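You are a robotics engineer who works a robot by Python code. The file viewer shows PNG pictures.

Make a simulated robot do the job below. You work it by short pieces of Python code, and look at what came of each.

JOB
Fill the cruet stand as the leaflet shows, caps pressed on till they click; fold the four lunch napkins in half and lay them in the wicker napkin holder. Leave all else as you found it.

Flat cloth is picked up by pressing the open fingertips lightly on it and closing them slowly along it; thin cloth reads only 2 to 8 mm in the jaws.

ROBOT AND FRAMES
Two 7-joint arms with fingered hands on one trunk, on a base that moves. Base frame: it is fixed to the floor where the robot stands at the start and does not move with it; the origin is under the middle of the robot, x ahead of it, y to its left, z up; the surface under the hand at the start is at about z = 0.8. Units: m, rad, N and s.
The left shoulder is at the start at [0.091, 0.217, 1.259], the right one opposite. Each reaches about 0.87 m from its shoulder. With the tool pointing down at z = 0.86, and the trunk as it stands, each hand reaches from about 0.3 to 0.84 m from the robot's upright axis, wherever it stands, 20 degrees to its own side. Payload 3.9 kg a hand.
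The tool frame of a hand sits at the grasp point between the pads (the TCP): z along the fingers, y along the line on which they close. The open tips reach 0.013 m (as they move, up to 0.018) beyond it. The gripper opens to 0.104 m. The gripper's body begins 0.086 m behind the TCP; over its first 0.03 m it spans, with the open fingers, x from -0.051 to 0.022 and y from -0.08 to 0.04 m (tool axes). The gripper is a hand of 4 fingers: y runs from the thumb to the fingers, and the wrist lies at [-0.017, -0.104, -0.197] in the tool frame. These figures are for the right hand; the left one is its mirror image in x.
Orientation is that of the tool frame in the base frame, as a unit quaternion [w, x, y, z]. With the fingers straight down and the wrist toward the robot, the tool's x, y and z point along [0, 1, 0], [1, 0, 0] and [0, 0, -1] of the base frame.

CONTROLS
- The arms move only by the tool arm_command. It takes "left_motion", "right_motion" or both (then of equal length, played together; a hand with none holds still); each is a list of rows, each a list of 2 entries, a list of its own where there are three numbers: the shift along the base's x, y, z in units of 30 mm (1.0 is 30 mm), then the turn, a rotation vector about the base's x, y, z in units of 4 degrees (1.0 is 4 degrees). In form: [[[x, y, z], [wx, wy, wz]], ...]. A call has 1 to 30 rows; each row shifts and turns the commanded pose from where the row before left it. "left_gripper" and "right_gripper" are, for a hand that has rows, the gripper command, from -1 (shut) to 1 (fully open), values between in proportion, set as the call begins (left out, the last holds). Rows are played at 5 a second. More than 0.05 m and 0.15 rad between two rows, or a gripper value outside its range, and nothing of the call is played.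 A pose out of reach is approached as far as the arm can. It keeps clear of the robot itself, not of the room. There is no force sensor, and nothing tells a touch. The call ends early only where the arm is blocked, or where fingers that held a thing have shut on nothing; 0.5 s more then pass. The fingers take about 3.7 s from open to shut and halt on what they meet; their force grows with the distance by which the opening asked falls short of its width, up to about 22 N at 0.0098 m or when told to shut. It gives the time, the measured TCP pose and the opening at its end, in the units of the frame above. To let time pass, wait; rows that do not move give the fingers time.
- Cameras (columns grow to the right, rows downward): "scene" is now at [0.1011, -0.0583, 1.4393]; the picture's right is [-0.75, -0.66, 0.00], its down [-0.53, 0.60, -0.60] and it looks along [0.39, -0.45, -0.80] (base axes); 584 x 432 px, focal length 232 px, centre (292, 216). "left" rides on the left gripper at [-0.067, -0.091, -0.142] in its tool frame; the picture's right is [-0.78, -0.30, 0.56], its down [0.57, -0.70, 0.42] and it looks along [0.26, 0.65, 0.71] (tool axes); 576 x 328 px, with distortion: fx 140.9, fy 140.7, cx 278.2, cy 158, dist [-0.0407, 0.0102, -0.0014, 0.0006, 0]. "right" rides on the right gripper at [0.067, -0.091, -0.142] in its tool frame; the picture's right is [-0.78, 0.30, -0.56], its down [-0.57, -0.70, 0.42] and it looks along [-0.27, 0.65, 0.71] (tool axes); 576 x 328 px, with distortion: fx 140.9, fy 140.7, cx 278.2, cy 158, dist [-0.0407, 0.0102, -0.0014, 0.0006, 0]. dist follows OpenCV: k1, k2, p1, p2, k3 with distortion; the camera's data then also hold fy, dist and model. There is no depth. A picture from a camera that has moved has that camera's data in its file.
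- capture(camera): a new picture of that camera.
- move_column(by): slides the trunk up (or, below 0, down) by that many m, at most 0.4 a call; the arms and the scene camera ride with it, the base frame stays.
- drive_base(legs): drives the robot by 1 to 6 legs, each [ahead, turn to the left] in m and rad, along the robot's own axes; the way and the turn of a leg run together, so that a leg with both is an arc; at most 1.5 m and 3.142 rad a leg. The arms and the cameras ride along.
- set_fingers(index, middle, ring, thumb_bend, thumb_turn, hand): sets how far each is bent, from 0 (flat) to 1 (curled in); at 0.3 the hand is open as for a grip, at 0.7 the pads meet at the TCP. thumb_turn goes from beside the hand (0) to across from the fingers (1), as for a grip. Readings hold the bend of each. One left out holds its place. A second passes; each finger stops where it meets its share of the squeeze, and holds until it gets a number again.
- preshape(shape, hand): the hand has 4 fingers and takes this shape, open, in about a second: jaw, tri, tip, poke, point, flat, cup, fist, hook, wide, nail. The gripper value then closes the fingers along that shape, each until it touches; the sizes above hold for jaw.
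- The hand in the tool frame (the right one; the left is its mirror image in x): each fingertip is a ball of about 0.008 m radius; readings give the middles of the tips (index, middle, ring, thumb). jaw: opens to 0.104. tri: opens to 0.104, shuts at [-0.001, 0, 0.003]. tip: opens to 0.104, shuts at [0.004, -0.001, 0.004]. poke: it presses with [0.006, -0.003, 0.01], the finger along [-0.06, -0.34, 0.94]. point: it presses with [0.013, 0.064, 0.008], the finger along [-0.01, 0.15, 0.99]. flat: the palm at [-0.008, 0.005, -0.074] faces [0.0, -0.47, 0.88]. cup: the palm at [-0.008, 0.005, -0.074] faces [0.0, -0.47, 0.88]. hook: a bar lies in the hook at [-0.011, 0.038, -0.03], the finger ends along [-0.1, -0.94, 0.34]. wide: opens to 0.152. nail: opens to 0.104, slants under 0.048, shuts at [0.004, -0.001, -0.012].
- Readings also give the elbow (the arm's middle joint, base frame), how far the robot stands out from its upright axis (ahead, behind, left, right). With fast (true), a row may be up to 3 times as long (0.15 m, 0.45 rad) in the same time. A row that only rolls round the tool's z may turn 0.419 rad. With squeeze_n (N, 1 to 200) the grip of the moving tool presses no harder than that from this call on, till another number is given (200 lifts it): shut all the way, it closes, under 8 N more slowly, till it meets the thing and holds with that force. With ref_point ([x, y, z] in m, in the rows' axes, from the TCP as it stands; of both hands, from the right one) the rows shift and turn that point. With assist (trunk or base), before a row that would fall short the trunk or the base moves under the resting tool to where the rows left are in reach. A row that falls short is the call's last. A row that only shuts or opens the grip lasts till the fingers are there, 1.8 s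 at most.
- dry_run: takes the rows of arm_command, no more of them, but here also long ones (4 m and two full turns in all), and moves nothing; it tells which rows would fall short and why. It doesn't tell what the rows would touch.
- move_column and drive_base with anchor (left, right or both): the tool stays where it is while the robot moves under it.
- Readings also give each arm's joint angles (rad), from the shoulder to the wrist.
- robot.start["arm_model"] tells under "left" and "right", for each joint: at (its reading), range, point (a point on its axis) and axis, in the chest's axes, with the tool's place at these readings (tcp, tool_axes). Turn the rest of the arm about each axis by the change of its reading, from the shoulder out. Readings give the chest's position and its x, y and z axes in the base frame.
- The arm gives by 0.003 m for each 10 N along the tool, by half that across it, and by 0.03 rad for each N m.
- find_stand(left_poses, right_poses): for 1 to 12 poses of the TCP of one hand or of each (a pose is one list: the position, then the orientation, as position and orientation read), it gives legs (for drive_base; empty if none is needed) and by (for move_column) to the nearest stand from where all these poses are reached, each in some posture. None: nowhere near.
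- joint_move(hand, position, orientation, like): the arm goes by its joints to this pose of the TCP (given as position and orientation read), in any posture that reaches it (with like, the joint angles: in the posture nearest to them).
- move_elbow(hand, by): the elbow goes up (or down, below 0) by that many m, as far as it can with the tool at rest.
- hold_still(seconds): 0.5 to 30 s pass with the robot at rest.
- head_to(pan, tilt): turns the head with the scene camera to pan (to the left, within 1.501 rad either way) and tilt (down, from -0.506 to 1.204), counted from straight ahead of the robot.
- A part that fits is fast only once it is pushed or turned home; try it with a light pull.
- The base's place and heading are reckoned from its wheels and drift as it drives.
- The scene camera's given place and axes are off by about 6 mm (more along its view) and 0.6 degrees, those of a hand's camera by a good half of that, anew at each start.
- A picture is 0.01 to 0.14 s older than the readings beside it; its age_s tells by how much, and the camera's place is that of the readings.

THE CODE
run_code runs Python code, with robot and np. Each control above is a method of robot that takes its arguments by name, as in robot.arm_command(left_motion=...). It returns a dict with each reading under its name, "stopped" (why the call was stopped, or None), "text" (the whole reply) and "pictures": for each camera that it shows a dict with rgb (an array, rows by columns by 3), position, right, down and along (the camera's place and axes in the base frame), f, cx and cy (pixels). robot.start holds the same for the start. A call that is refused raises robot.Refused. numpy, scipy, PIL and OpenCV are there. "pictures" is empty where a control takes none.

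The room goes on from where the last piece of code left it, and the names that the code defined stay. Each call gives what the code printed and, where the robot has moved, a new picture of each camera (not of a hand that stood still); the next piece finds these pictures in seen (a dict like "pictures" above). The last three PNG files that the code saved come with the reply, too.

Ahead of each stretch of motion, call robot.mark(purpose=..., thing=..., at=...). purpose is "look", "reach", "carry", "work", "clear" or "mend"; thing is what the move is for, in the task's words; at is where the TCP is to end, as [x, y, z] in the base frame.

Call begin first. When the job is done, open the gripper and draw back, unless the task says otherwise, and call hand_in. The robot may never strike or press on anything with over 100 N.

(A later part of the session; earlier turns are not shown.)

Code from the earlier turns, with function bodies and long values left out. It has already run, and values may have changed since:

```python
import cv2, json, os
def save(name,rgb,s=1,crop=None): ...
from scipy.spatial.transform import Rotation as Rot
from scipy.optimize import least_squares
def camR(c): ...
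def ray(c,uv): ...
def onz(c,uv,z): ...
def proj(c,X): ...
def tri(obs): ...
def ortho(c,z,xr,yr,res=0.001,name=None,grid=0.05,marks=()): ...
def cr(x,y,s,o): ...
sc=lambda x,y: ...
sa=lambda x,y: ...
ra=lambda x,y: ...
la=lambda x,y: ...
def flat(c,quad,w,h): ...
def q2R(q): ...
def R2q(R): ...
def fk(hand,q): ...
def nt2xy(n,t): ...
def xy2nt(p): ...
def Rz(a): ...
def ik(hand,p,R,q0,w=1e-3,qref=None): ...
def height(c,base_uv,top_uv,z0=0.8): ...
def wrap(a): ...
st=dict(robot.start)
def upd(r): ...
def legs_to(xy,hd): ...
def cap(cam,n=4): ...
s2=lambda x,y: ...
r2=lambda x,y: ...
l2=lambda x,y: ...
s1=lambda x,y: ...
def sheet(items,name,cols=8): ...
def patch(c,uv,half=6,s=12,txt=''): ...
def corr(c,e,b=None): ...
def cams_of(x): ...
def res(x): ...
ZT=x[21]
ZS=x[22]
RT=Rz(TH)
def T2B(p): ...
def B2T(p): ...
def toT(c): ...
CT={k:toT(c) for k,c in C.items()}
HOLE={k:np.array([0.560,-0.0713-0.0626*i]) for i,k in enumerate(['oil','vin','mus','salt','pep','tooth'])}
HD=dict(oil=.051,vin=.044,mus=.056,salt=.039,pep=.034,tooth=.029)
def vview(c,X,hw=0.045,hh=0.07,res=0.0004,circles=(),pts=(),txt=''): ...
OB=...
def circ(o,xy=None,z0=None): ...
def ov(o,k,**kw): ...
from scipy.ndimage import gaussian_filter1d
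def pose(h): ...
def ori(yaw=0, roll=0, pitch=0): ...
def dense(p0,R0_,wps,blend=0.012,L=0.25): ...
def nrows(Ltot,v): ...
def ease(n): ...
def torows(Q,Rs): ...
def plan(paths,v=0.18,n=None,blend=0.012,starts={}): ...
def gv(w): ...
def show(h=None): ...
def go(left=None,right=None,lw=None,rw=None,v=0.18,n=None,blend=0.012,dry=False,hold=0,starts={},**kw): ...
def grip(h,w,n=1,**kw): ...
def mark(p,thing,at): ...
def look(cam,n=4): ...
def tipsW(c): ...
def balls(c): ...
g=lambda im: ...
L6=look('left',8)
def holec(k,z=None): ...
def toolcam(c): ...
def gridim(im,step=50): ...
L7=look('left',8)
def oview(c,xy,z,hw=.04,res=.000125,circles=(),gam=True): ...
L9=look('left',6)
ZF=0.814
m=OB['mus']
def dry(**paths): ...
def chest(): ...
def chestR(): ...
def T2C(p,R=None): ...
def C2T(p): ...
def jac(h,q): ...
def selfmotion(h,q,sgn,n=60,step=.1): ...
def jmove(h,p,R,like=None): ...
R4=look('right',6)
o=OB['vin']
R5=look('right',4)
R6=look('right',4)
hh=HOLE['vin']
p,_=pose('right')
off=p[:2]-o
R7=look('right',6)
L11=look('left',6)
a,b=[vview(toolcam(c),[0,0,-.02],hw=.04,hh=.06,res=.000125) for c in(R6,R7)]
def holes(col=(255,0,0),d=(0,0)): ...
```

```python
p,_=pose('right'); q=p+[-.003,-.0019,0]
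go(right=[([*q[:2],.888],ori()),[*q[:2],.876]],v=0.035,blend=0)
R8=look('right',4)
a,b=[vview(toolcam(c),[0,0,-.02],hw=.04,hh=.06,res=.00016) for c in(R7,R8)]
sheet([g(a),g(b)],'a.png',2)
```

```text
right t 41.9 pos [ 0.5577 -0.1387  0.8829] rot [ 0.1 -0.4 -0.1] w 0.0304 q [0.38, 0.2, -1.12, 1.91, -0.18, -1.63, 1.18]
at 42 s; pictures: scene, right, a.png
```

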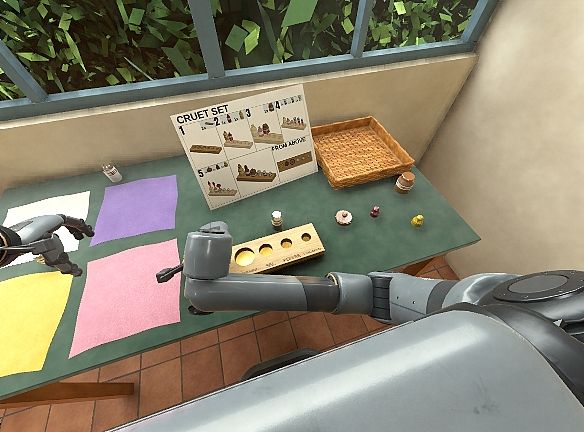

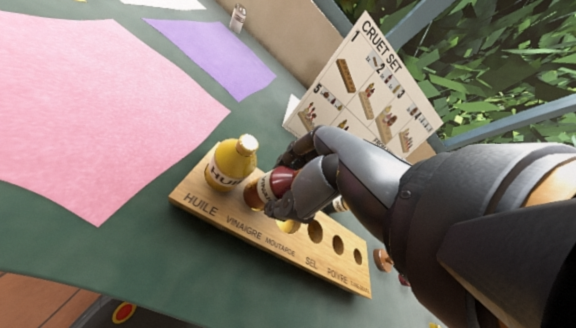

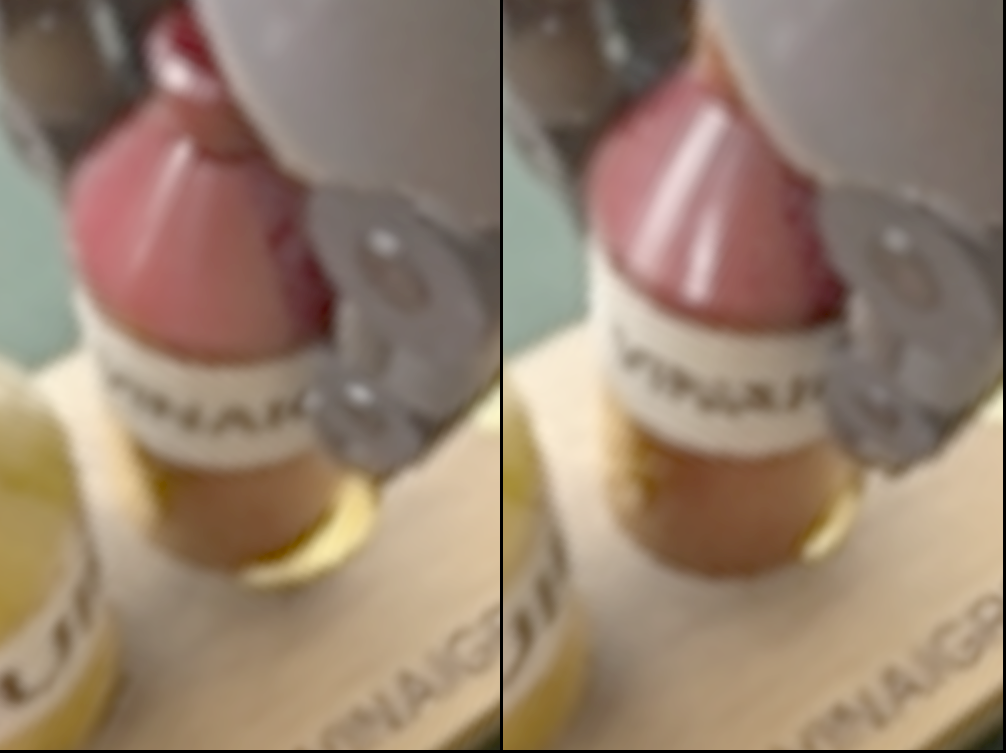

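```python
L12=look('left',6)
mark('mend','vinegar bottle',[*q[:2],.889])
upd(robot.arm_command(right_motion=[[[0,0,.007/.03],[0,0,0]],[[0,0,.006/.03],[0,0,0]]])); show('right'); print(st['right_fingertips'])
R9=look('right',6); L13=look('left',8)
sheet([g(vview(toolcam(c),[0,0,-.02],hw=.04,hh=.06,res=.00018)) for c in(R7,R8,R9)],'a.png',3)
sheet([g(vview(c,[*hh,.87],hw=.04,hh=.06,res=.00018,circles=holec('vin'))) for c in(L11,L12,L13)],'b.png',3)
sheet([oview(c,hh,ZS,hw=.04,res=.00018,circles=holes()) for c in(R7,R8,R9)],'c.png',3)
```

```text
right t 42.7 pos [ 0.5559 -0.1363  0.8891] rot [0.  0.  0.1] w 0.03 q [0.38, 0.19, -1.12, 1.92, -0.18, -1.65, 1.17]
[[0.0093, 0.0207, 0.0035], [-0.0102, 0.0166, 0.0036], [-0.0301, -0.0049, -0.064], [0.0005, -0.0308, 0.0028]]
at 43 s; pictures: scene, right, a.png, b.png, c.png
```

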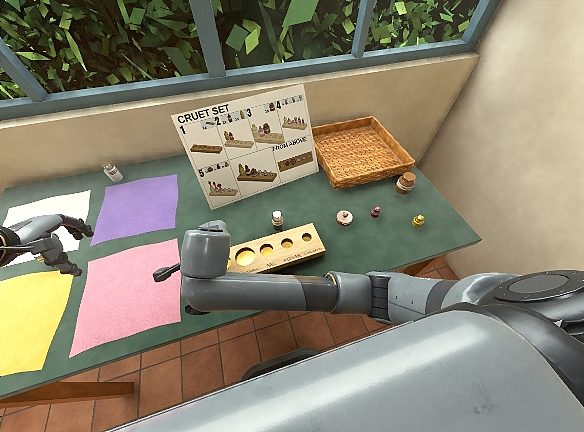

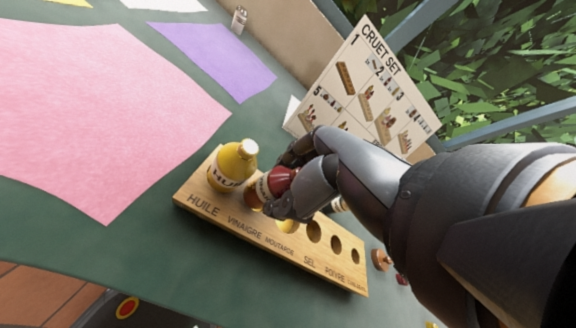

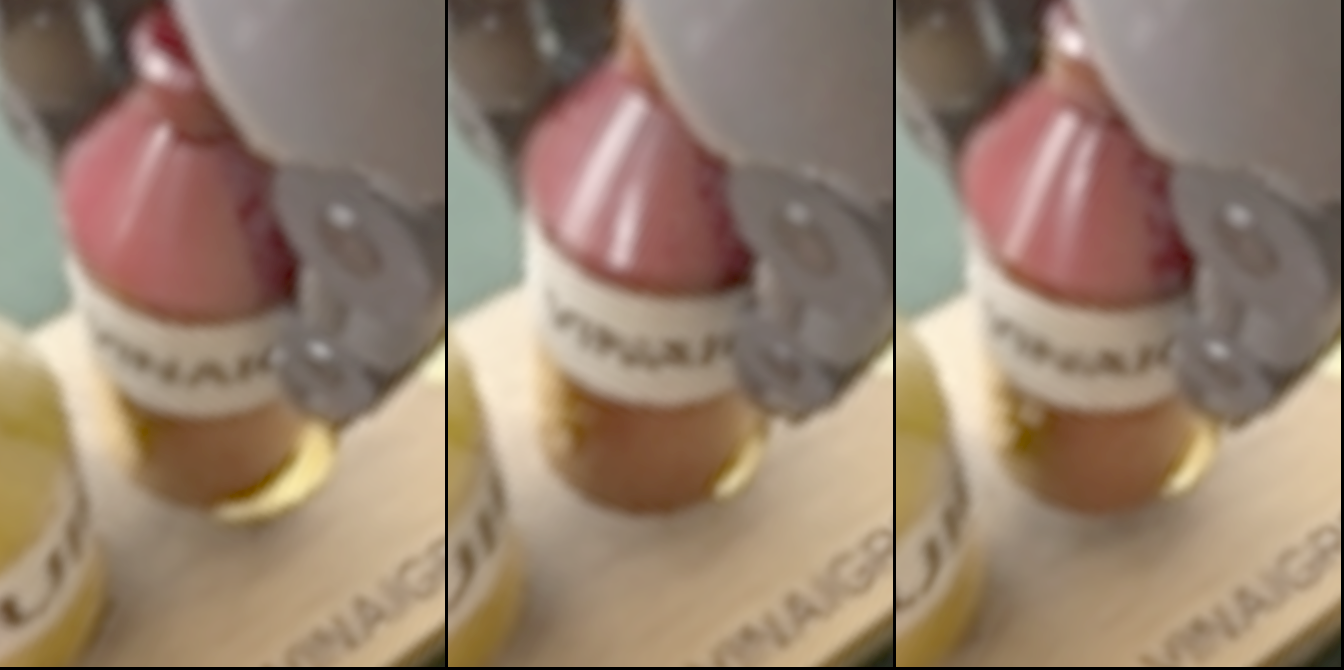

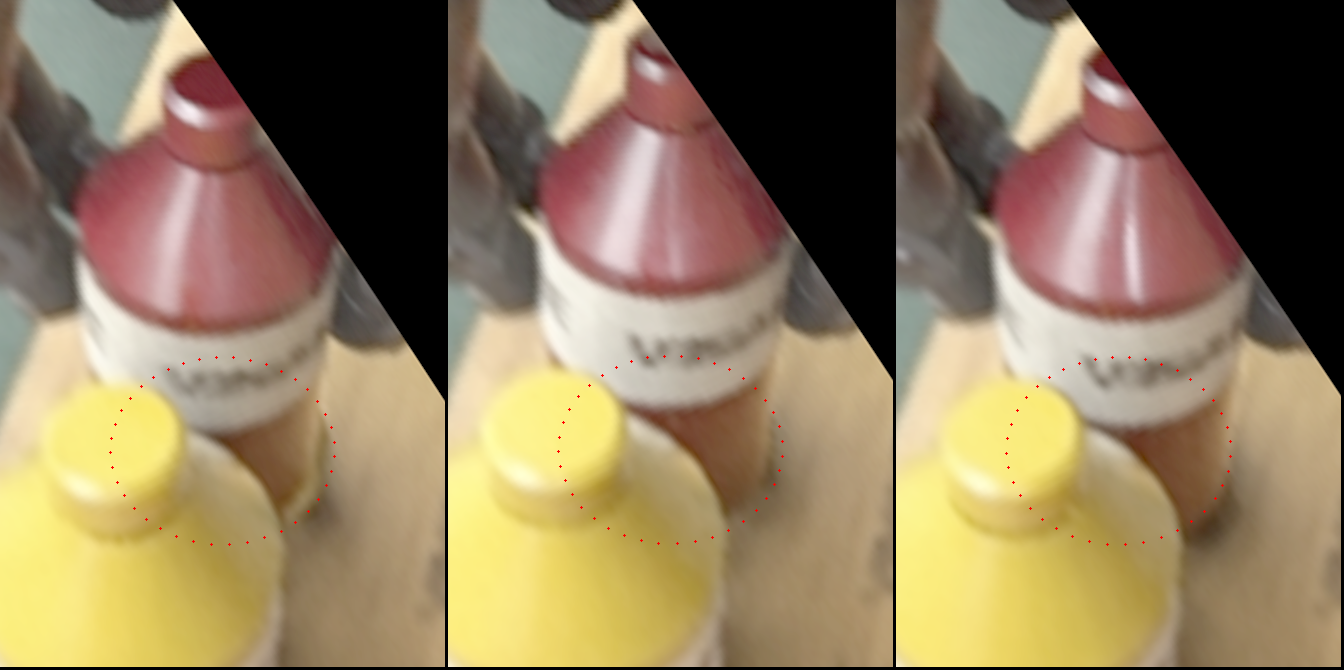

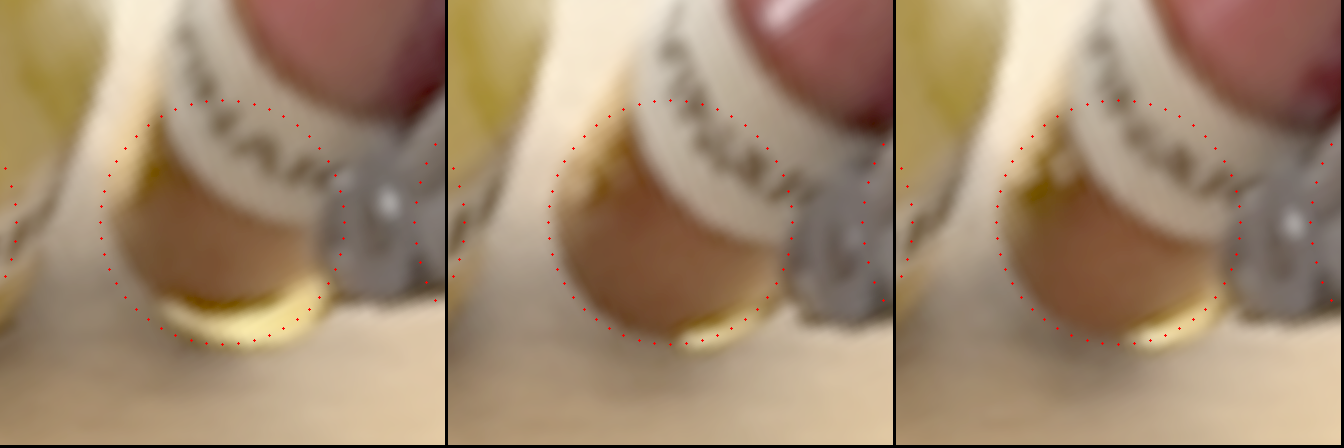

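```python
def lin(c):
    if 'lin' not in c: c['lin']=((c['rgb']/255.)**1.0).astype(np.float32)
    return c['lin']
def edges(c,P,T,half=2.0):
    # P 3D points, T 3D tangents; returns found pixels, image normals, strengths
    u=proj(c,P); d=proj(c,P+1e-4*T)-u; d/=np.linalg.norm(d,axis=1)[:,None]+1e-12; nrm=np.stack([-d[:,1],d[:,0]],1)
    s=np.arange(-half-1,half+1.01,.1); prof=0
    for k in(-.5,0,.5):
        W=(u[:,None]+k*d[:,None]+s[None,:,None]*nrm[:,None]).astype(np.float32)
        prof=prof+cv2.remap(lin(c),W[...,0],W[...,1],cv2.INTER_CUBIC)/3
    gr=np.linalg.norm(gaussian_filter1d(prof,4,axis=1,order=1),axis=2)*10
    w=gr*np.exp(-(s/(1.5*half))**2/2); w[:,:10]=0; w[:,-10:]=0; i=w.argmax(1)
    for it in range(6):
        r_=np.arange(len(i)); i=np.clip(i+np.sign(gr[r_,np.minimum(i+1,len(s)-1)]-gr[r_,np.maximum(i-1,0)]).astype(int)*((gr[r_,np.minimum(i+1,len(s)-1)]>gr[r_,i])|(gr[r_,np.maximum(i-1,0)]>gr[r_,i])),9,len(s)-10)
    H,W_=c['rgb'].shape[:2]
    ok=(i>10)&(i<len(s)-11)&(u[:,0]>3)&(u[:,0]<W_-4)&(u[:,1]>3)&(u[:,1]<H-4)
    return u+s[i][:,None]*nrm,nrm,gr[np.arange(len(i)),i]*ok
def ring(cen,r,a0=0,a1=360,n=None,ax=(0,0,1)):
    n=n or max(4,int(abs(a1-a0)/10)); t=np.radians(np.linspace(a0,a1,n,endpoint=abs(a1-a0)<360))
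    z=np.array(ax,float); z/=np.linalg.norm(z); x_=np.array([1.,0,0])-z[0]*z; x_/=np.linalg.norm(x_); y_=np.cross(z,x_)
    return np.array(cen)+r*(np.cos(t)[:,None]*x_+np.sin(t)[:,None]*y_), -np.sin(t)[:,None]*x_+np.cos(t)[:,None]*y_
def line(a,b,n=20):
    a=np.array(a,float);b=np.array(b,float); return np.linspace(a,b,n),np.tile((b-a)/np.linalg.norm(b-a),(n,1))
ST=dict(n=0.560,t0=-0.0713,dt=-0.0626,nf=0.5017,nb=0.603,tl=-0.0354,tr=-0.4195,**{'r'+k:HD[k]/2 for k in HD})
KS=list(HOLE)
def standfeat(fs,M=None):
    M=M or ST; out=[]
    for f in fs:
        k=f if isinstance(f,str) else f[0]; a=() if isinstance(f,str) else f[1:]
        if k in KS: out.append(ring([M['n'],M['t0']+M['dt']*KS.index(k),ZS],M['r'+k],*a))
        elif k in('nf','nb'): a=a or(-.045,-.41); out.append(line([M[k],a[0],ZS],[M[k],a[1],ZS]))
        else: a=a or(.508,.597); out.append(line([a[0],M[k],ZS],[a[1],M[k],ZS],10))
    return np.vstack([o_[0] for o_ in out]),np.vstack([o_[1] for o_ in out])
def moved(c,e):
    d=dict(c); R=Rot.from_rotvec(e[3:6]).as_matrix(); d['position']=c['position']+e[:3]
    for k in('right','down','along'): d[k]=R@c[k]
    return d
def wt(s_): return np.clip(s_/0.06,0,1)
def register(c,fs,halves=(2.5,1.5,1.2),verbose=True):
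    e=np.zeros(6); P,T=standfeat(fs)
    for hf in halves:
        u,nr,s_=edges(moved(c,e),P,T,hf); w=wt(s_)
        f=lambda e:np.r_[w*((proj(moved(c,e),P)-u)*nr).sum(1)/.25,e[:3]/.004,e[3:]/.006]
        so=least_squares(f,e,loss='cauchy',x_scale=1e-3); e=so.x
    d=moved(c,e); d['e']=e; d['found']=u[w>.5]
    rs=((proj(d,P)-u)*nr).sum(1)[w>.5]
    if verbose: print('reg',e.round(4),'n',len(rs),'med px',np.median(abs(rs)).round(2))
    return d
views=[(L6,['vin','mus','salt','pep',('nf',-.1,-.3),('nb',-.12,-.3),('tl',.508,.53)]),(L7,['vin','mus','salt','pep',('nf',-.1,-.3),('nb',-.12,-.3),('tl',.508,.53)]),
 (L9,['vin','mus','salt','pep',('nf',-.1,-.3),('nb',-.12,-.3),('tl',.508,.53)]),(CT['L2'],['mus','salt','pep','tooth',('nb',-.1,-.41),('tr',.53,.597)]),
 (CT['R2'],['salt','pep','tooth',('nb',-.35,-.41),('nf',-.3,-.41),'tr']),(R4,['pep','tooth',('nb',-.36,-.41),('nf',-.33,-.41),'tr']),
 (CT['R0'],['oil','vin','mus','salt',('nf',-.045,-.3),('nb',-.045,-.28),'tl']),(CT['L0'],['oil','vin',('nf',-.045,-.13),('nb',-.045,-.13),'tl'])]
keys=[k for k in ST if k not in('n',)]; es=[register(c,fs)['e'] for c,fs in views]
for it in range(2):
    ob=[edges(moved(c,e),*standfeat(fs),1.2) for (c,fs),e in zip(views,es)]
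    def f(x):
        M=dict(ST,**dict(zip(keys,x))); o_=[(x[:len(keys)]-[ST[k] for k in keys])/.002]
        for i,((c,fs),(u,nr,s_)) in enumerate(zip(views,ob)):
            e=x[len(keys)+6*i:][:6]; o_+=[wt(s_)*((proj(moved(c,e),standfeat(fs,M)[0])-u)*nr).sum(1)/.25,e[:3]/.003,e[3:]/.005]
        return np.concatenate(o_)
    so=least_squares(f,np.r_[[ST[k] for k in keys],np.ravel(es)],loss='cauchy',x_scale=1e-3)
    ST.update(dict(zip(keys,so.x))); es=so.x[len(keys):].reshape(-1,6)
print({k:round(float(v),4) for k,v in ST.items()}); print(es.round(4))
for i,k in enumerate(KS): HOLE[k]=np.array([ST['n'],ST['t0']+ST['dt']*i]); HD[k]=2*ST['r'+k]
hh=HOLE['vin']
R9r=register(R9,['salt','pep','tooth',('nf',-.045,-.41),('tl',.508,.597),('nb',-.04,-.06),('vin',185,225,5),('mus',170,230)])
R7r=register(R7,['salt','pep','tooth',('nf',-.045,-.41),('tl',.508,.597),('nb',-.04,-.06),('vin',165,225,6),('mus',170,230)])
sheet([oview(c,hh+[0,-.06],ZS,hw=.17,res=.0005,circles=holes()) for c in(R7r,R9r)],'a.png',2)
sheet([oview(c,hh,ZS,hw=.04,res=.00018,circles=holes()) for c in(R7r,R9r)],'c.png',3)
```

```text
reg [ 0.001   0.0019 -0.0004 -0.0022  0.0145 -0.0001] n 194 med px 0.1
reg [ 0.0008  0.0019 -0.0003 -0.0025  0.0156 -0.0013] n 194 med px 0.11
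reg [ 0.0005  0.0022 -0.0009 -0.002   0.0155 -0.0011] n 193 med px 0.11
reg [ 0.0001 -0.0021 -0.0013  0.0057  0.0004  0.    ] n 161 med px 0.1
reg [ 0.0021 -0.0003 -0.0011  0.0012  0.0013  0.0033] n 158 med px 0.1
reg [ 0.0009 -0.0001 -0.0021  0.0013  0.0008  0.0027] n 122 med px 0.1
reg [ 0.0026 -0.0019  0.0008  0.0032  0.0051  0.0048] n 183 med px 0.1
reg [ 0.0004  0.003  -0.0025 -0.0092 -0.0013 -0.003 ] n 115 med px 0.2
{'n': 0.56, 't0': -0.0715, 'dt': -0.0626, 'nf': 0.5014, 'nb': 0.6032, 'tl': -0.0359, 'tr': -0.4202, 'roil': 0.025, 'rvin': 0.0222, 'rmus': 0.0283, 'rsalt': 0.0195, 'rpep': 0.017, 'rtooth': 0.0144}
[[-0.0017  0.0014 -0.0012 -0.0014  0.0027  0.0005]
 [-0.0017  0.0014 -0.0012 -0.0017  0.0037 -0.0007]
 [-0.0015  0.0018 -0.0016 -0.0017  0.0052 -0.0006]
 [ 0.     -0.0024 -0.0008  0.0053 -0.0003  0.0004]
 [ 0.0007 -0.0009 -0.0004 -0.0001 -0.0009  0.0022]
 [-0.0004 -0.0007 -0.0011 -0.0002 -0.001   0.0015]
 [ 0.0005 -0.0003  0.0008 -0.0022 -0.0001  0.0024]
 [-0.0005  0.0006 -0.0011 -0.003  -0.0021  0.0001]]
reg [-0.0004  0.0061 -0.0016 -0.0053  0.0001  0.0009] n 158 med px 0.11
reg [-0.0001  0.006  -0.0018 -0.0064  0.001   0.0005] n 166 med px 0.11
at 43 s; pictures: a.png, c.png
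```

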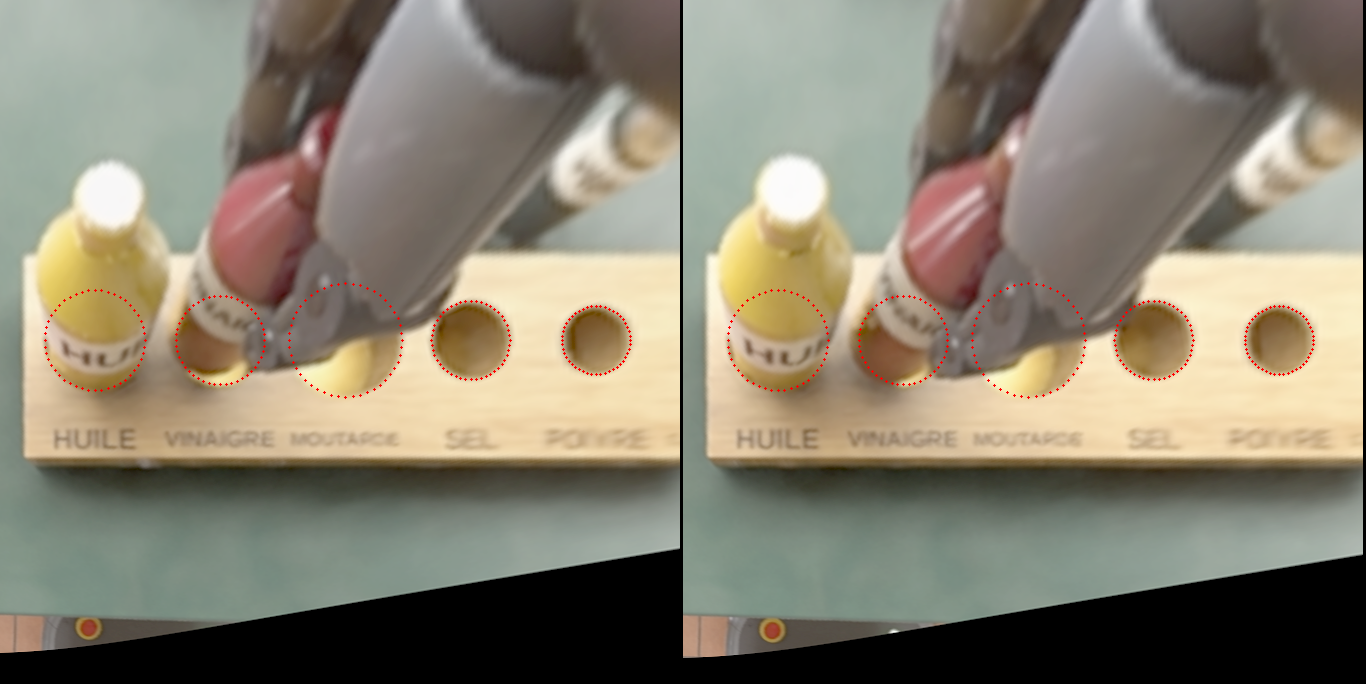

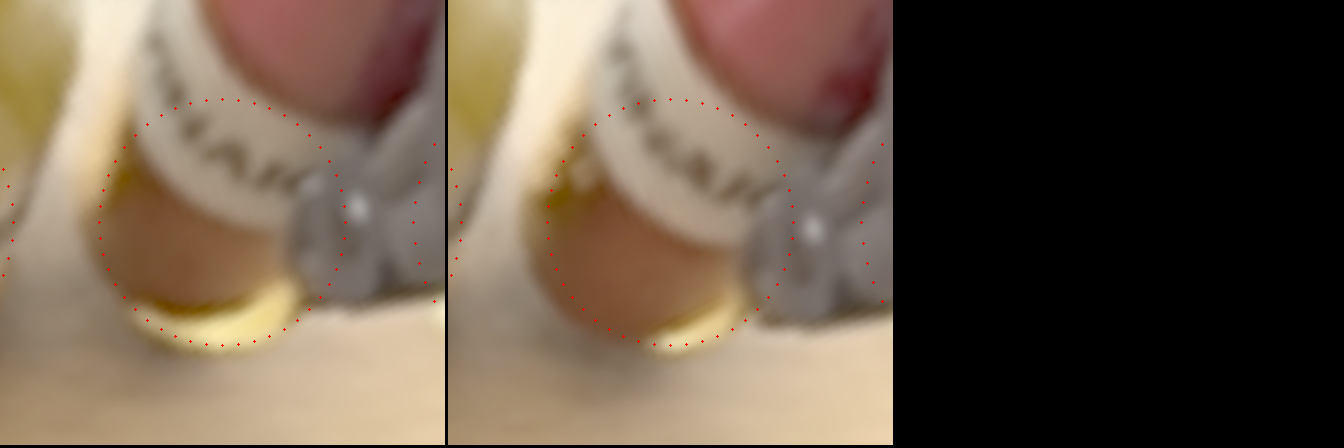

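```python
def axis_of(x): 
    a=np.array([x[3],x[4],1.]); return a/np.linalg.norm(a)
def objfeat(c,x,fs):
    # x: foot xyz and lean dn/dz, dt/dz; angles count from the side facing the camera, positive to the picture's right
    b=np.array(x[:3]); a=axis_of(x); v=c['position']-b; e1=v-(v@a)*a; rho=np.linalg.norm(e1); e1/=rho; e2=np.cross(a,e1); Pn=[];Tn=[]
    for f in fs:
        if f[0]=='ring':
            _,h,r,a0,a1=f; t=np.radians(np.linspace(a0,a1,max(3,int(abs(a1-a0)/10))))[:,None]
            Pn.append(b+h*a+r*(np.cos(t)*e1+np.sin(t)*e2)); Tn.append(-np.sin(t)*e1+np.cos(t)*e2)
        else:
            _,h0,r0,h1,r1,sg=f; k=(r1-r0)/(h1-h0); t=sg*np.arccos(np.clip((r0+k*(v@a-h0))/rho,-1,1)); d=np.cos(t)*e1+np.sin(t)*e2
            P_,T_=line(b+h0*a+r0*d,b+h1*a+r1*d,7); Pn.append(P_);Tn.append(T_)
    return np.vstack(Pn),np.vstack(Tn)
def fitobj(vs,x0,sig=(.004,.004,.002,.1,.1),halves=(2.5,1.5,1.2),verbose=True):
    x0=np.array(x0,float); x=x0.copy()
    for hf in halves:
        ob=[edges(c,*objfeat(c,x,fs),hf) for c,fs in vs]
        def f(x): return np.concatenate([wt(s_)*((proj(c,objfeat(c,x,fs)[0])-u)*nr).sum(1)/.25 for (c,fs),(u,nr,s_) in zip(vs,ob)]+[(x-x0)/sig])
        so=least_squares(f,x,loss='cauchy',x_scale=[1e-3]*3+[.02]*2); x=so.x
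    if verbose: print('fit',x[:3].round(4),'lean deg',np.degrees(x[3:]).round(1),'med',np.median(abs(so.fun)*.25).round(2),'sd',np.sqrt(np.diag(np.linalg.pinv(so.jac.T@so.jac))).round(4))
    return x
def fitview(c,x,fs,hw=.04,hh=.06,res=.00018,zc=.045,**kw):
    im=g(vview(c,np.array(x[:3])+zc*axis_of(x),hw=hw,hh=hh,res=res,**kw))
    X=np.array(x[:3])+zc*axis_of(x); p=c['position']; a=X-p; D=np.linalg.norm(a); a/=D; r=np.cross(a,[0,0,1.]); r/=np.linalg.norm(r); u=np.cross(r,a)
    for Q in objfeat(c,x,fs)[0]:
        q=Q-p;k=D/(q@a); cv2.circle(im,(int(round((k*(q@r)+hw)/res)),int(round((hh-k*(q@u))/res))),1,(0,255,255),-1)
    return im
def calib(vs_fn,par,x,sig,halves=(2.5,1.5,1.2)):
    # refine named sizes with the thing standing upright at known height
    ks=list(par); y=np.r_[x[:2],[par[k] for k in ks]]; y0=y.copy()
    mk=lambda y:(np.r_[y[:2],x[2:]],vs_fn(dict(zip(ks,y[2:]))))
    for hf in halves:
        xx,vs=mk(y); ob=[edges(c,*objfeat(c,xx,fs),hf) for c,fs in vs]
        def f(y):
            xx,vs=mk(y); return np.concatenate([wt(s_)*((proj(c,objfeat(c,xx,fs)[0])-u)*nr).sum(1)/.25 for (c,fs),(u,nr,s_) in zip(vs,ob)]+[(y-y0)/sig])
        y=least_squares(f,y,loss='cauchy',x_scale=1e-3).x
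    print(y[:2].round(4),dict(zip(ks,y[2:].round(4).tolist()))); return mk(y)[0],dict(zip(ks,y[2:]))
VP=dict(r=.0207,rl=.0215,h1=.035,h2=.062,hs=.067,hn=.087,rn=.008)
def vinR(p,foot=True): return [('ring',p['h1'],p['rl'],-75,35),('ring',p['h2'],p['rl'],-75,35),('sil',p['h1']+.003,p['rl'],p['h2']-.003,p['rl'],-1),('sil',p['hs']+.003,p['r']+(p['rn']-p['r'])*.003/(p['hn']-p['hs']),p['hn'],p['rn'],-1)]+([('ring',0,p['r'],-80,70),('sil',.003,p['r'],.025,p['r'],-1)] if foot else [])
xv,VP=calib(lambda p:[(R5,vinR(p)+[('sil',.003,p['r'],.02,p['r'],1)]),(R6,vinR(p))],VP,[*OB['vin'],ZT,0,0],.003)
L13r=register(L13,['nf',('nb',-.04,-.13),'tl'])
def vinL(p): return [('ring',p['h1'],p['rl'],0,70),('ring',p['h2'],p['rl'],-70,70),('sil',p['h1']+.003,p['rl'],p['h2']-.003,p['rl'],-1),('sil',.003,p['r'],.03,p['r'],1),('ring',p['hn'],p['rn'],-60,40)]
fsR=vinR(VP,False)+[('ring',0,VP['r'],-70,60)]
x9=fitobj([(R9r,fsR)],[.558,-.127,.8375,0,-.05])
x9b=fitobj([(R9r,fsR),(L13r,vinL(VP))],x9)
x7=fitobj([(R7r,fsR)],[.562,-.127,.837,0,0])
sheet([fitview(R5,xv,vinR(VP)),fitview(R9r,x9b,fsR,circles=holec('vin')),fitview(L13r,x9b,vinL(VP),circles=holec('vin'))],'a.png',3)
```

```text
[ 0.5084 -0.6551] {'r': 0.0203, 'rl': 0.0222, 'h1': 0.042, 'h2': 0.068, 'hs': 0.0728, 'hn': 0.0881, 'rn': 0.0106}
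reg [-0.0017  0.0024  0.0006 -0.0006  0.002   0.0054] n 35 med px 0.09
fit [ 0.5575 -0.1262  0.8369] lean deg [-0.5 -2.9] med 0.07 sd [0.0004 0.0003 0.001  0.0067 0.0039]
fit [ 0.5577 -0.1261  0.837 ] lean deg [-0.7 -3. ] med 0.07 sd [0.0002 0.0002 0.0002 0.0029 0.003 ]
fit [ 0.5611 -0.1275  0.8373] lean deg [-1.3  0.5] med 0.07 sd [0.0004 0.0003 0.001  0.0061 0.004 ]
at 43 s; pictures: a.png
```

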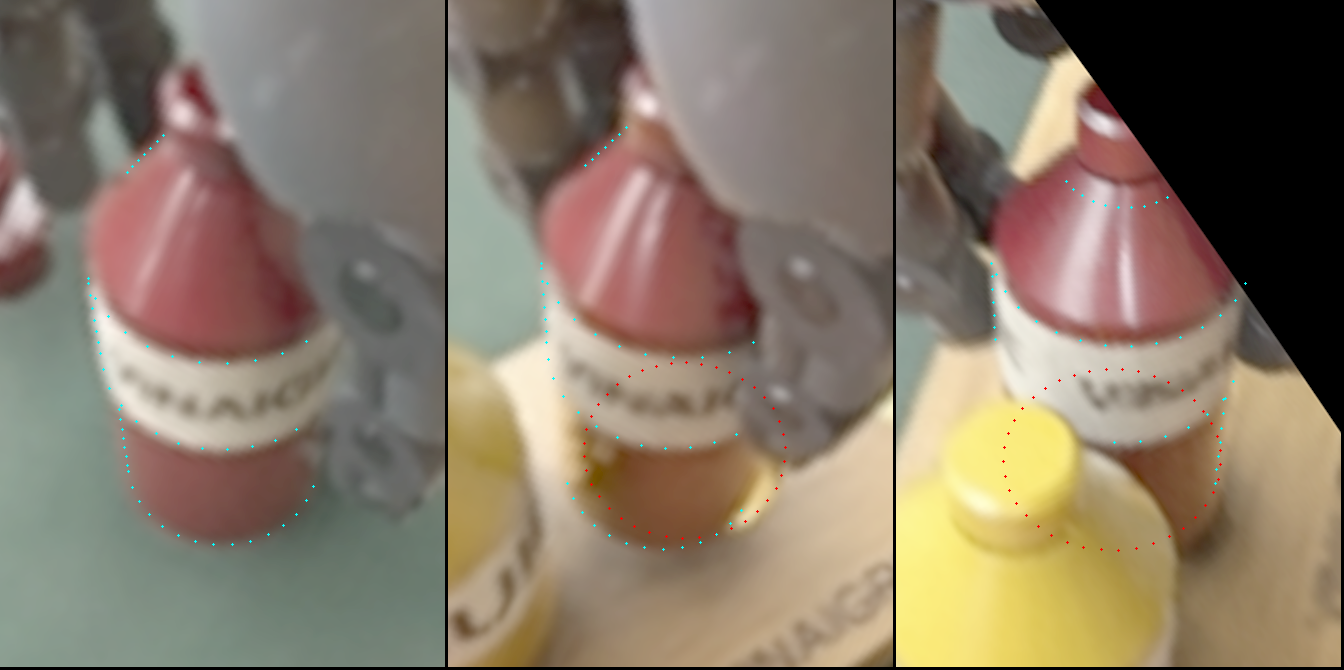

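```python
def aligned(h,x,target,c=None,lean=(0,0)):
    p,R=pose(h); pt=p+(c['e'][:3]+np.cross(c['e'][3:],p-c['position']) if c is not None else 0)
    a=axis_of(x); v=np.cross(a,axis_of([0,0,0,*lean])); Rc=Rot.from_rotvec(v).as_matrix()
    return p+(np.array(target)-x[:3])+(Rc-np.eye(3))@(pt-x[:3]), Rc@R
mark('carry','vinegar bottle',[*hh,.866])
go(right=[aligned('right',x9b,[*hh,.8365],R9r)],n=3)
R10=look('right',6); L14=look('left',8)
fsS=['salt','pep','tooth',('nf',-.045,-.41),('tl',.508,.597),('nb',-.04,-.06),('mus',170,230)]
R10r=register(moved(R10,R9r['e']),fsS); L14r=register(L14,['nf',('nb',-.04,-.13),'tl'])
x10=fitobj([(R10r,fsR),(L14r,vinL(VP))],[*hh,.8365,0,0]); print(hh)
sheet([fitview(R10r,x10,fsR,circles=holec('vin')),fitview(L14r,x10,vinL(VP),circles=holec('vin')),fitview(R10r,x10,fsR[:1])],'a.png',3)
```

```text
right t 43.7 pos [ 0.5594 -0.1425  0.8888] rot [-3.1  0.6  0. ] w 0.03 q [0.4, 0.18, -1.11, 1.9, -0.17, -1.7, 1.15]
reg [-0.0001 -0.0009  0.0007  0.0016  0.001   0.0002] n 158 med px 0.1
reg [-0.0017  0.0022  0.0007 -0.0011  0.0009  0.0038] n 35 med px 0.09
fit [ 0.56   -0.1354  0.8368] lean deg [0.  0.1] med 0.09 sd [0.0003 0.0002 0.0002 0.0041 0.0037]
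[ 0.56       -0.13413034]
at 44 s; pictures: scene, right, a.png
```

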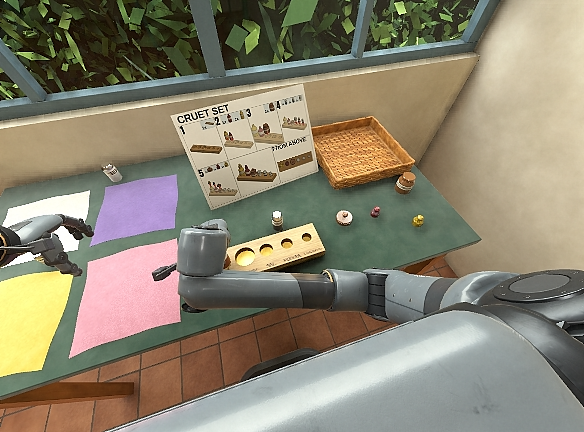

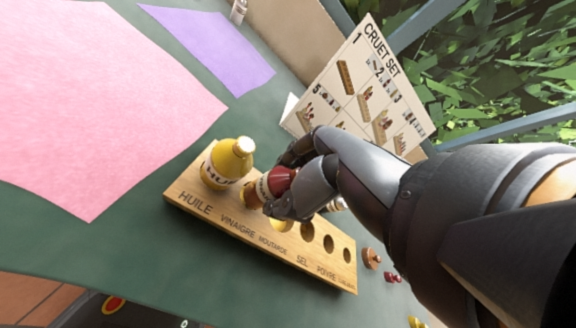

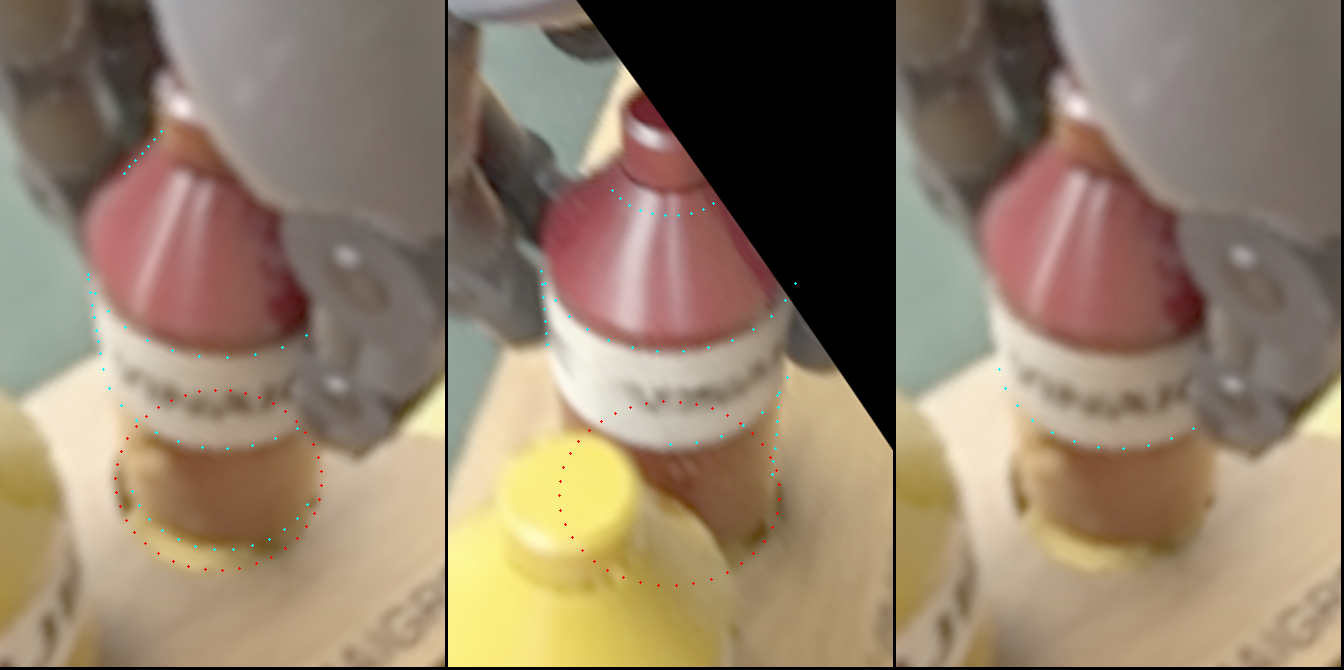

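```python
p,R=pose('right')
go(right=[(p+[0,.001,-.002],R),p+[0,.001,-.0235]],v=0.05,blend=0)
print('aimed z',p[2]-.0235)
R11=look('right',4); R11r=register(moved(R11,R10r['e']+R9r['e']),fsS)
x11=fitobj([(R11r,vinR(VP,False))],[*hh,.814,0,0])
sheet([fitview(R11r,x11,vinR(VP,False),circles=holec('vin'))],'a.png',1)
```

```text
right t 44.7 pos [ 0.5597 -0.1413  0.8648] rot [-3.1  0.6 -0.1] w 0.03 q [0.39, 0.19, -1.13, 1.85, -0.19, -1.63, 1.17]
aimed z 0.8653000000000001
reg [ 0.0007  0.0004 -0.0003 -0.0024  0.0019 -0.0014] n 152 med px 0.1
fit [ 0.5592 -0.1363  0.8132] lean deg [1.  1.7] med 0.1 sd [0.001  0.0008 0.001  0.0122 0.0104]
at 45 s; pictures: scene, right, a.png
```

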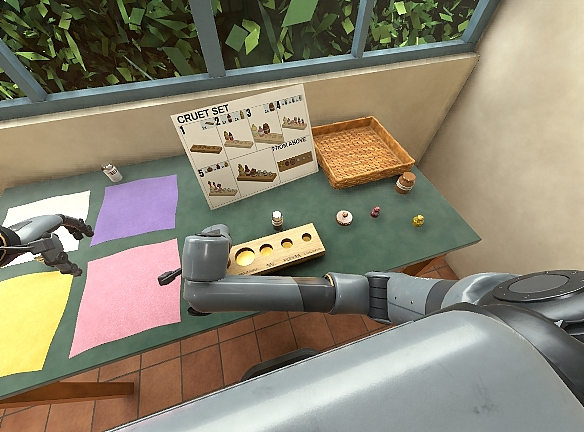

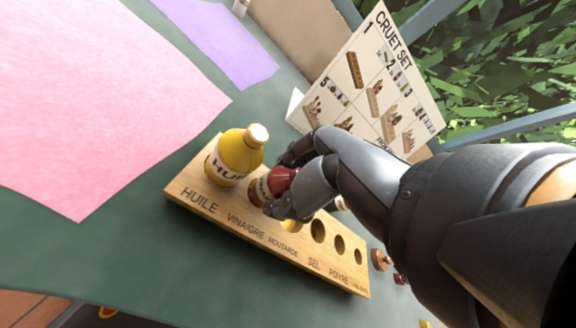

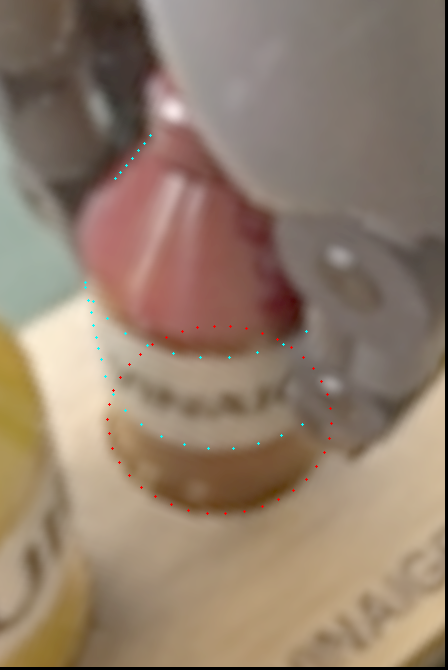

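```python
p,R=pose('right'); m=OB['mus']
mark('clear','vinegar bottle',[p[0],p[1],.93])
go(right=[(p+[0,0,-.001],R)],n=2)
grip('right',0.078)
mark('reach','mustard pot',[*m,.84])
go(right=[([p[0]-.003,p[1]-.004,.945],ori()),[.60,-.55,.95],[m[0]-.006,m[1],.93],[m[0]-.006,m[1],.895]],v=0.24,blend=.018)
R12=look('right',6); S7=look('scene')
sheet([g(vview(R12,[*m,.85],hw=.07,hh=.08,res=.00025,circles=circ('mus'),pts=tipsW(R12))),g(vview(S7,[*hh,.86],hw=.1,hh=.08,res=.00025,circles=circ('vin',hh,ZF)+holec('vin')))],'a.png',2) if 0 else None
sheet([g(vview(R12,[*m,.85],hw=.08,hh=.08,res=.00025,circles=circ('mus'),pts=tipsW(R12))),g(vview(S7,[*hh,.86],hw=.08,hh=.08,res=.00025,circles=circ('vin',hh,ZF)+holec('vin')))],'a.png',2)
```

```text
right t 45.3 pos [ 0.5599 -0.141   0.8642] rot [-3.1  0.6  0. ] w 0.03 q [0.39, 0.19, -1.13, 1.85, -0.19, -1.63, 1.17]
right t 46.9 w 0.08 [[0.0109, 0.0462, 0.0043], [-0.0107, 0.0457, 0.0035], [-0.0301, -0.0071, -0.054], [0.0, -0.0476, 0.0029]]
right t 51.5 pos [ 0.6404 -0.792   0.8952] rot [-0.3  0.2  0.1] w 0.08 q [0.07, 0.99, 0.1, 1.46, 1.09, -1.02, -0.2]
at 51 s; pictures: scene, right, a.png
```

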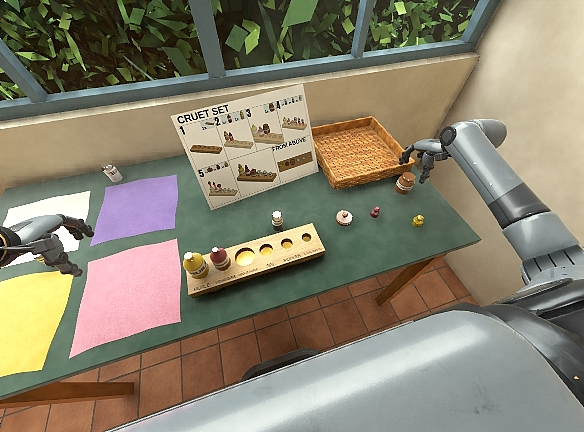

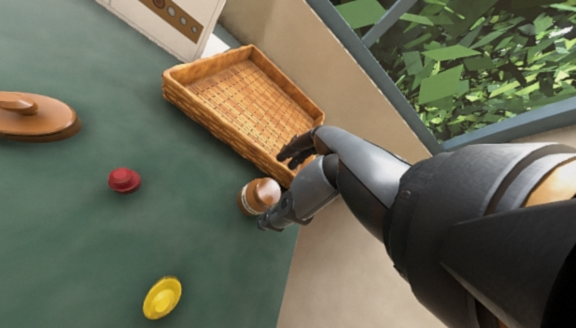

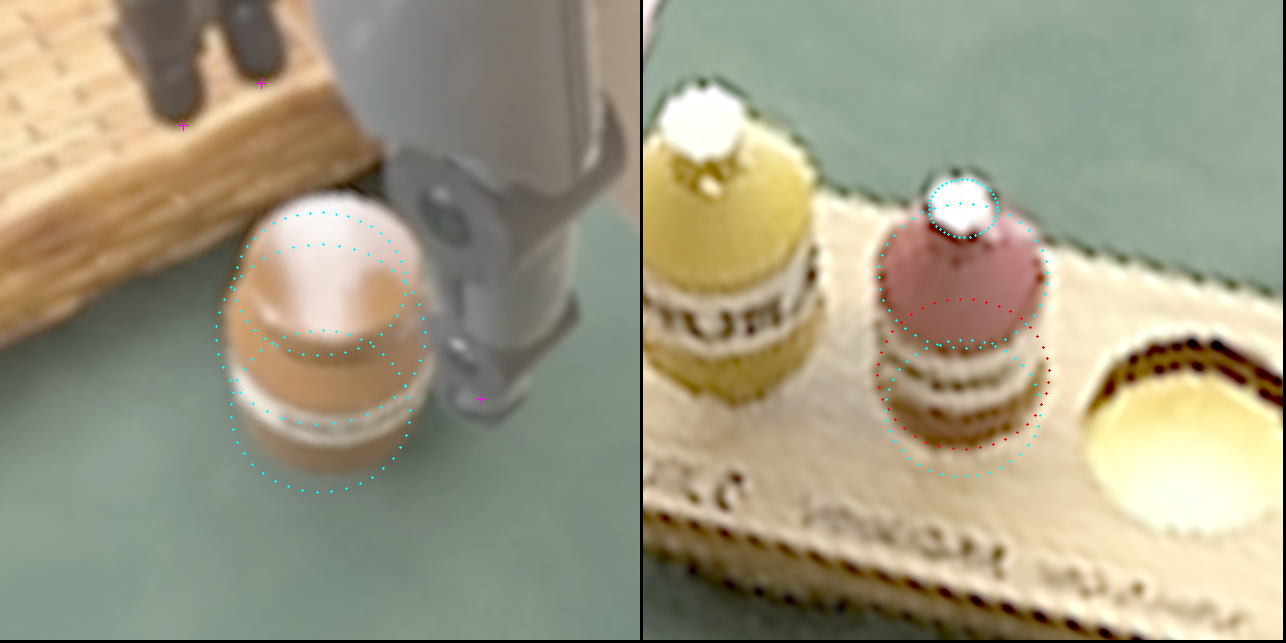

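```python
MP=dict(r=.0262,rl=.0275,h1=.025,h2=.045,ht=.067,rt=.021)
def musR(p,foot=True,a1=35): return [('ring',p['h1'],p['rl'],-70,a1),('ring',p['h2'],p['rl'],-70,a1)]+([('ring',0,p['r'],-65,65)] if foot else [])
xm,MP=calib(lambda p:[(R12,musR(p,a1=65)+[('ring',p['ht'],p['rt'],130,260),('ring',p['ht'],p['rt'],-50,50)])],MP,[m[0]+.003,m[1]-.004,ZT,0,0],np.array([.003,.003,.0005,.001,.005,.005,.003,.002]))
sheet([fitview(R12,xm,musR(MP,a1=65)+[('ring',MP['ht'],MP['rt'],0,350)],zc=.03)],'a.png',1)
tg=xm[:2]+[-.007,0]
go(right=[([*tg,.88],ori()),[*tg,.839]],v=0.12)
R13=look('right',4)
grip('right',0,squeeze_n=14); R14=look('right',4); show('right')
sheet([fitview(c,xm,musR(MP),zc=.03,hw=.05) for c in(R13,R14)],'b.png',2)
```

```text
[ 0.6492 -0.7968] {'r': 0.0263, 'rl': 0.028, 'h1': 0.0253, 'h2': 0.0431, 'ht': 0.0669, 'rt': 0.0203}
right t 52.4 pos [ 0.6421 -0.7965  0.8386] rot [0.2 0.  0.1] w 0.08 q [0.11, 0.92, 0.04, 1.31, 1.09, -0.93, -0.3]
right t 54.9 w 0.0452 [[0.0101, 0.0301, 0.004], [-0.0107, 0.0293, 0.0044], [-0.0299, -0.0067, -0.0597], [0.0001, -0.0333, 0.0027]]
right t 54.9 pos [ 0.6423 -0.7963  0.8384] rot [0.2 0.  0.1] w 0.0452 q [0.11, 0.92, 0.04, 1.31, 1.09, -0.93, -0.3]
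at 55 s; pictures: scene, right, a.png, b.png
```

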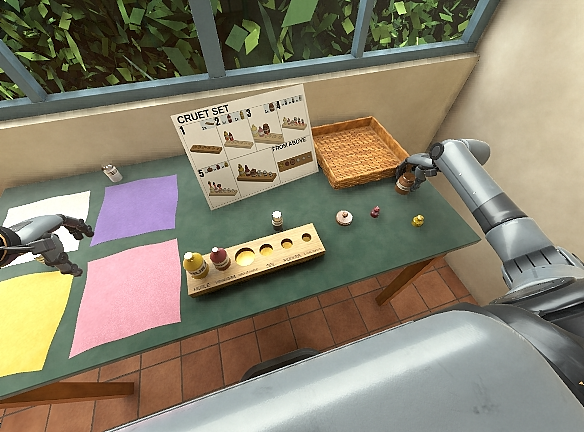

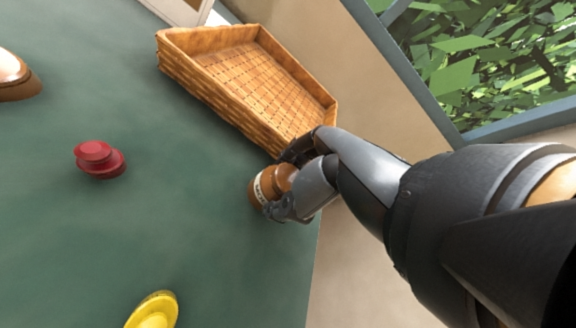

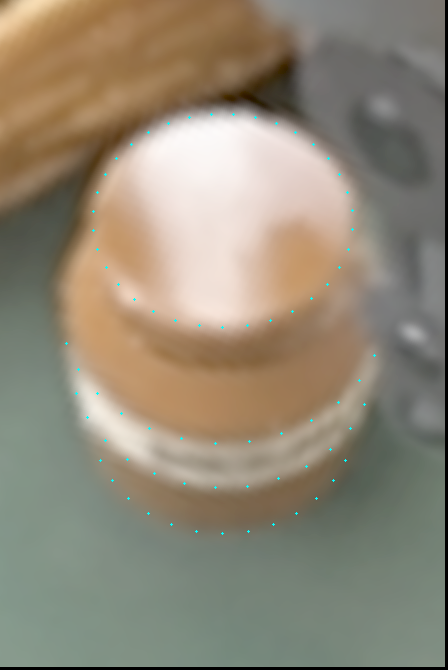

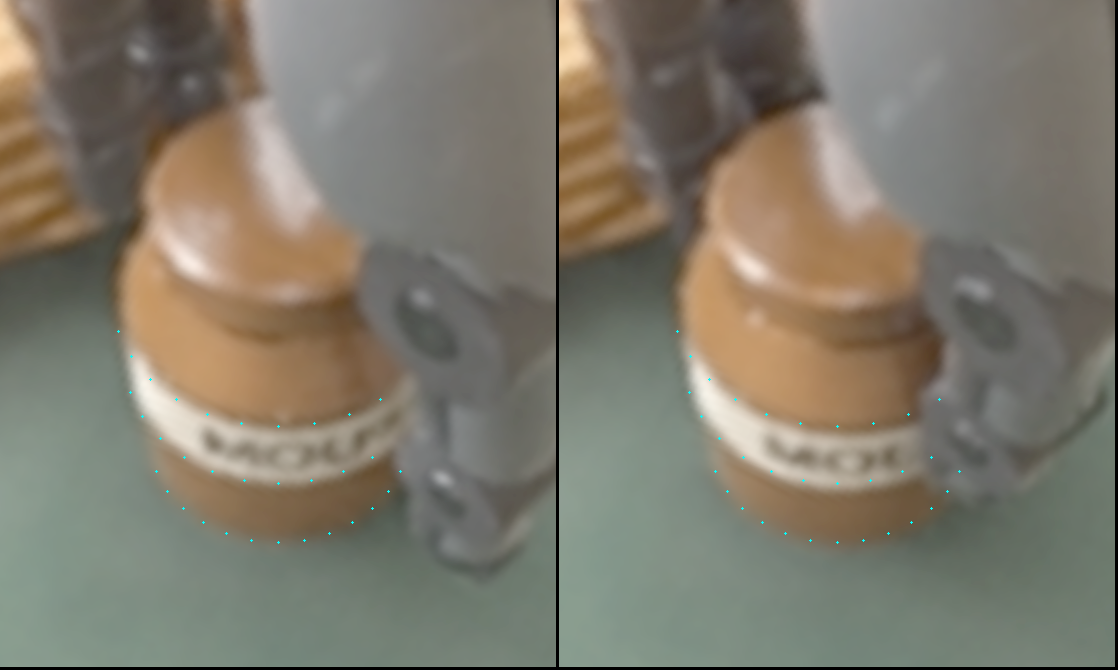

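```python
hh=HOLE['mus']; p,_=pose('right'); xg=fitobj([(R14,musR(MP,a1=25)+[('ring',MP['ht'],MP['rt'],-140,20)])],xm); off=p[:2]-xg[:2]; print(off)
tg=hh+off+[0,-.005]
mark('carry','mustard pot',[*tg,.852])
go(right=[([p[0]-.005,p[1],.895],ori()),[.56,-.55,.90],[tg[0],tg[1]-.012,.90],[*tg,.8765]],v=0.22,blend=0.01)
print(st['right_fingertips'])
R15=look('right',6); L15=look('left',8)
fsS=['salt','pep','tooth',('nf',-.08,-.41),('tl',.508,.55)]
R15r=register(moved(R15,R9r['e']*.8),fsS); R15r['e']=R15r['e']+R9r['e']*.8
fsM=musR(MP,a1=25)+[('ring',MP['ht'],MP['rt'],-140,20)]
x15=fitobj([(R15r,fsM)],[*hh,.838,0,0],sig=(.004,.004,.001,.05,.05)); print(hh)
sheet([fitview(R15r,x15,fsM,circles=holec('mus'),zc=.03,hw=.05),oview(R15r,hh+[0,-.04],ZS,hw=.167,res=.0005,circles=holes())[:667,:556]],'a.png',2)
```

```text
fit [ 0.6483 -0.7981  0.8001] lean deg [-0.7  1.3] med 0.12 sd [0.0005 0.0004 0.0008 0.0078 0.006 ]
[-0.00597352  0.00184093]
right t 59.4 pos [ 0.5543 -0.1996  0.8767] rot [ 0.1 -0.1 -0.2] w 0.0452 q [0.15, 0.24, -0.97, 2.03, -0.28, -1.55, 0.98]
[[0.0101, 0.0301, 0.004], [-0.0107, 0.0293, 0.0044], [-0.0301, -0.0051, -0.0639], [0.0001, -0.0333, 0.0027]]
reg [ 0.0005  0.0008  0.0001 -0.003   0.0037 -0.0009] n 115 med px 0.1
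fit [ 0.5586 -0.1983  0.8379] lean deg [-0.   3.5] med 0.16 sd [0.0006 0.0003 0.0007 0.0106 0.0059]
[ 0.56       -0.19677291]
at 59 s; pictures: scene, right, a.png
```

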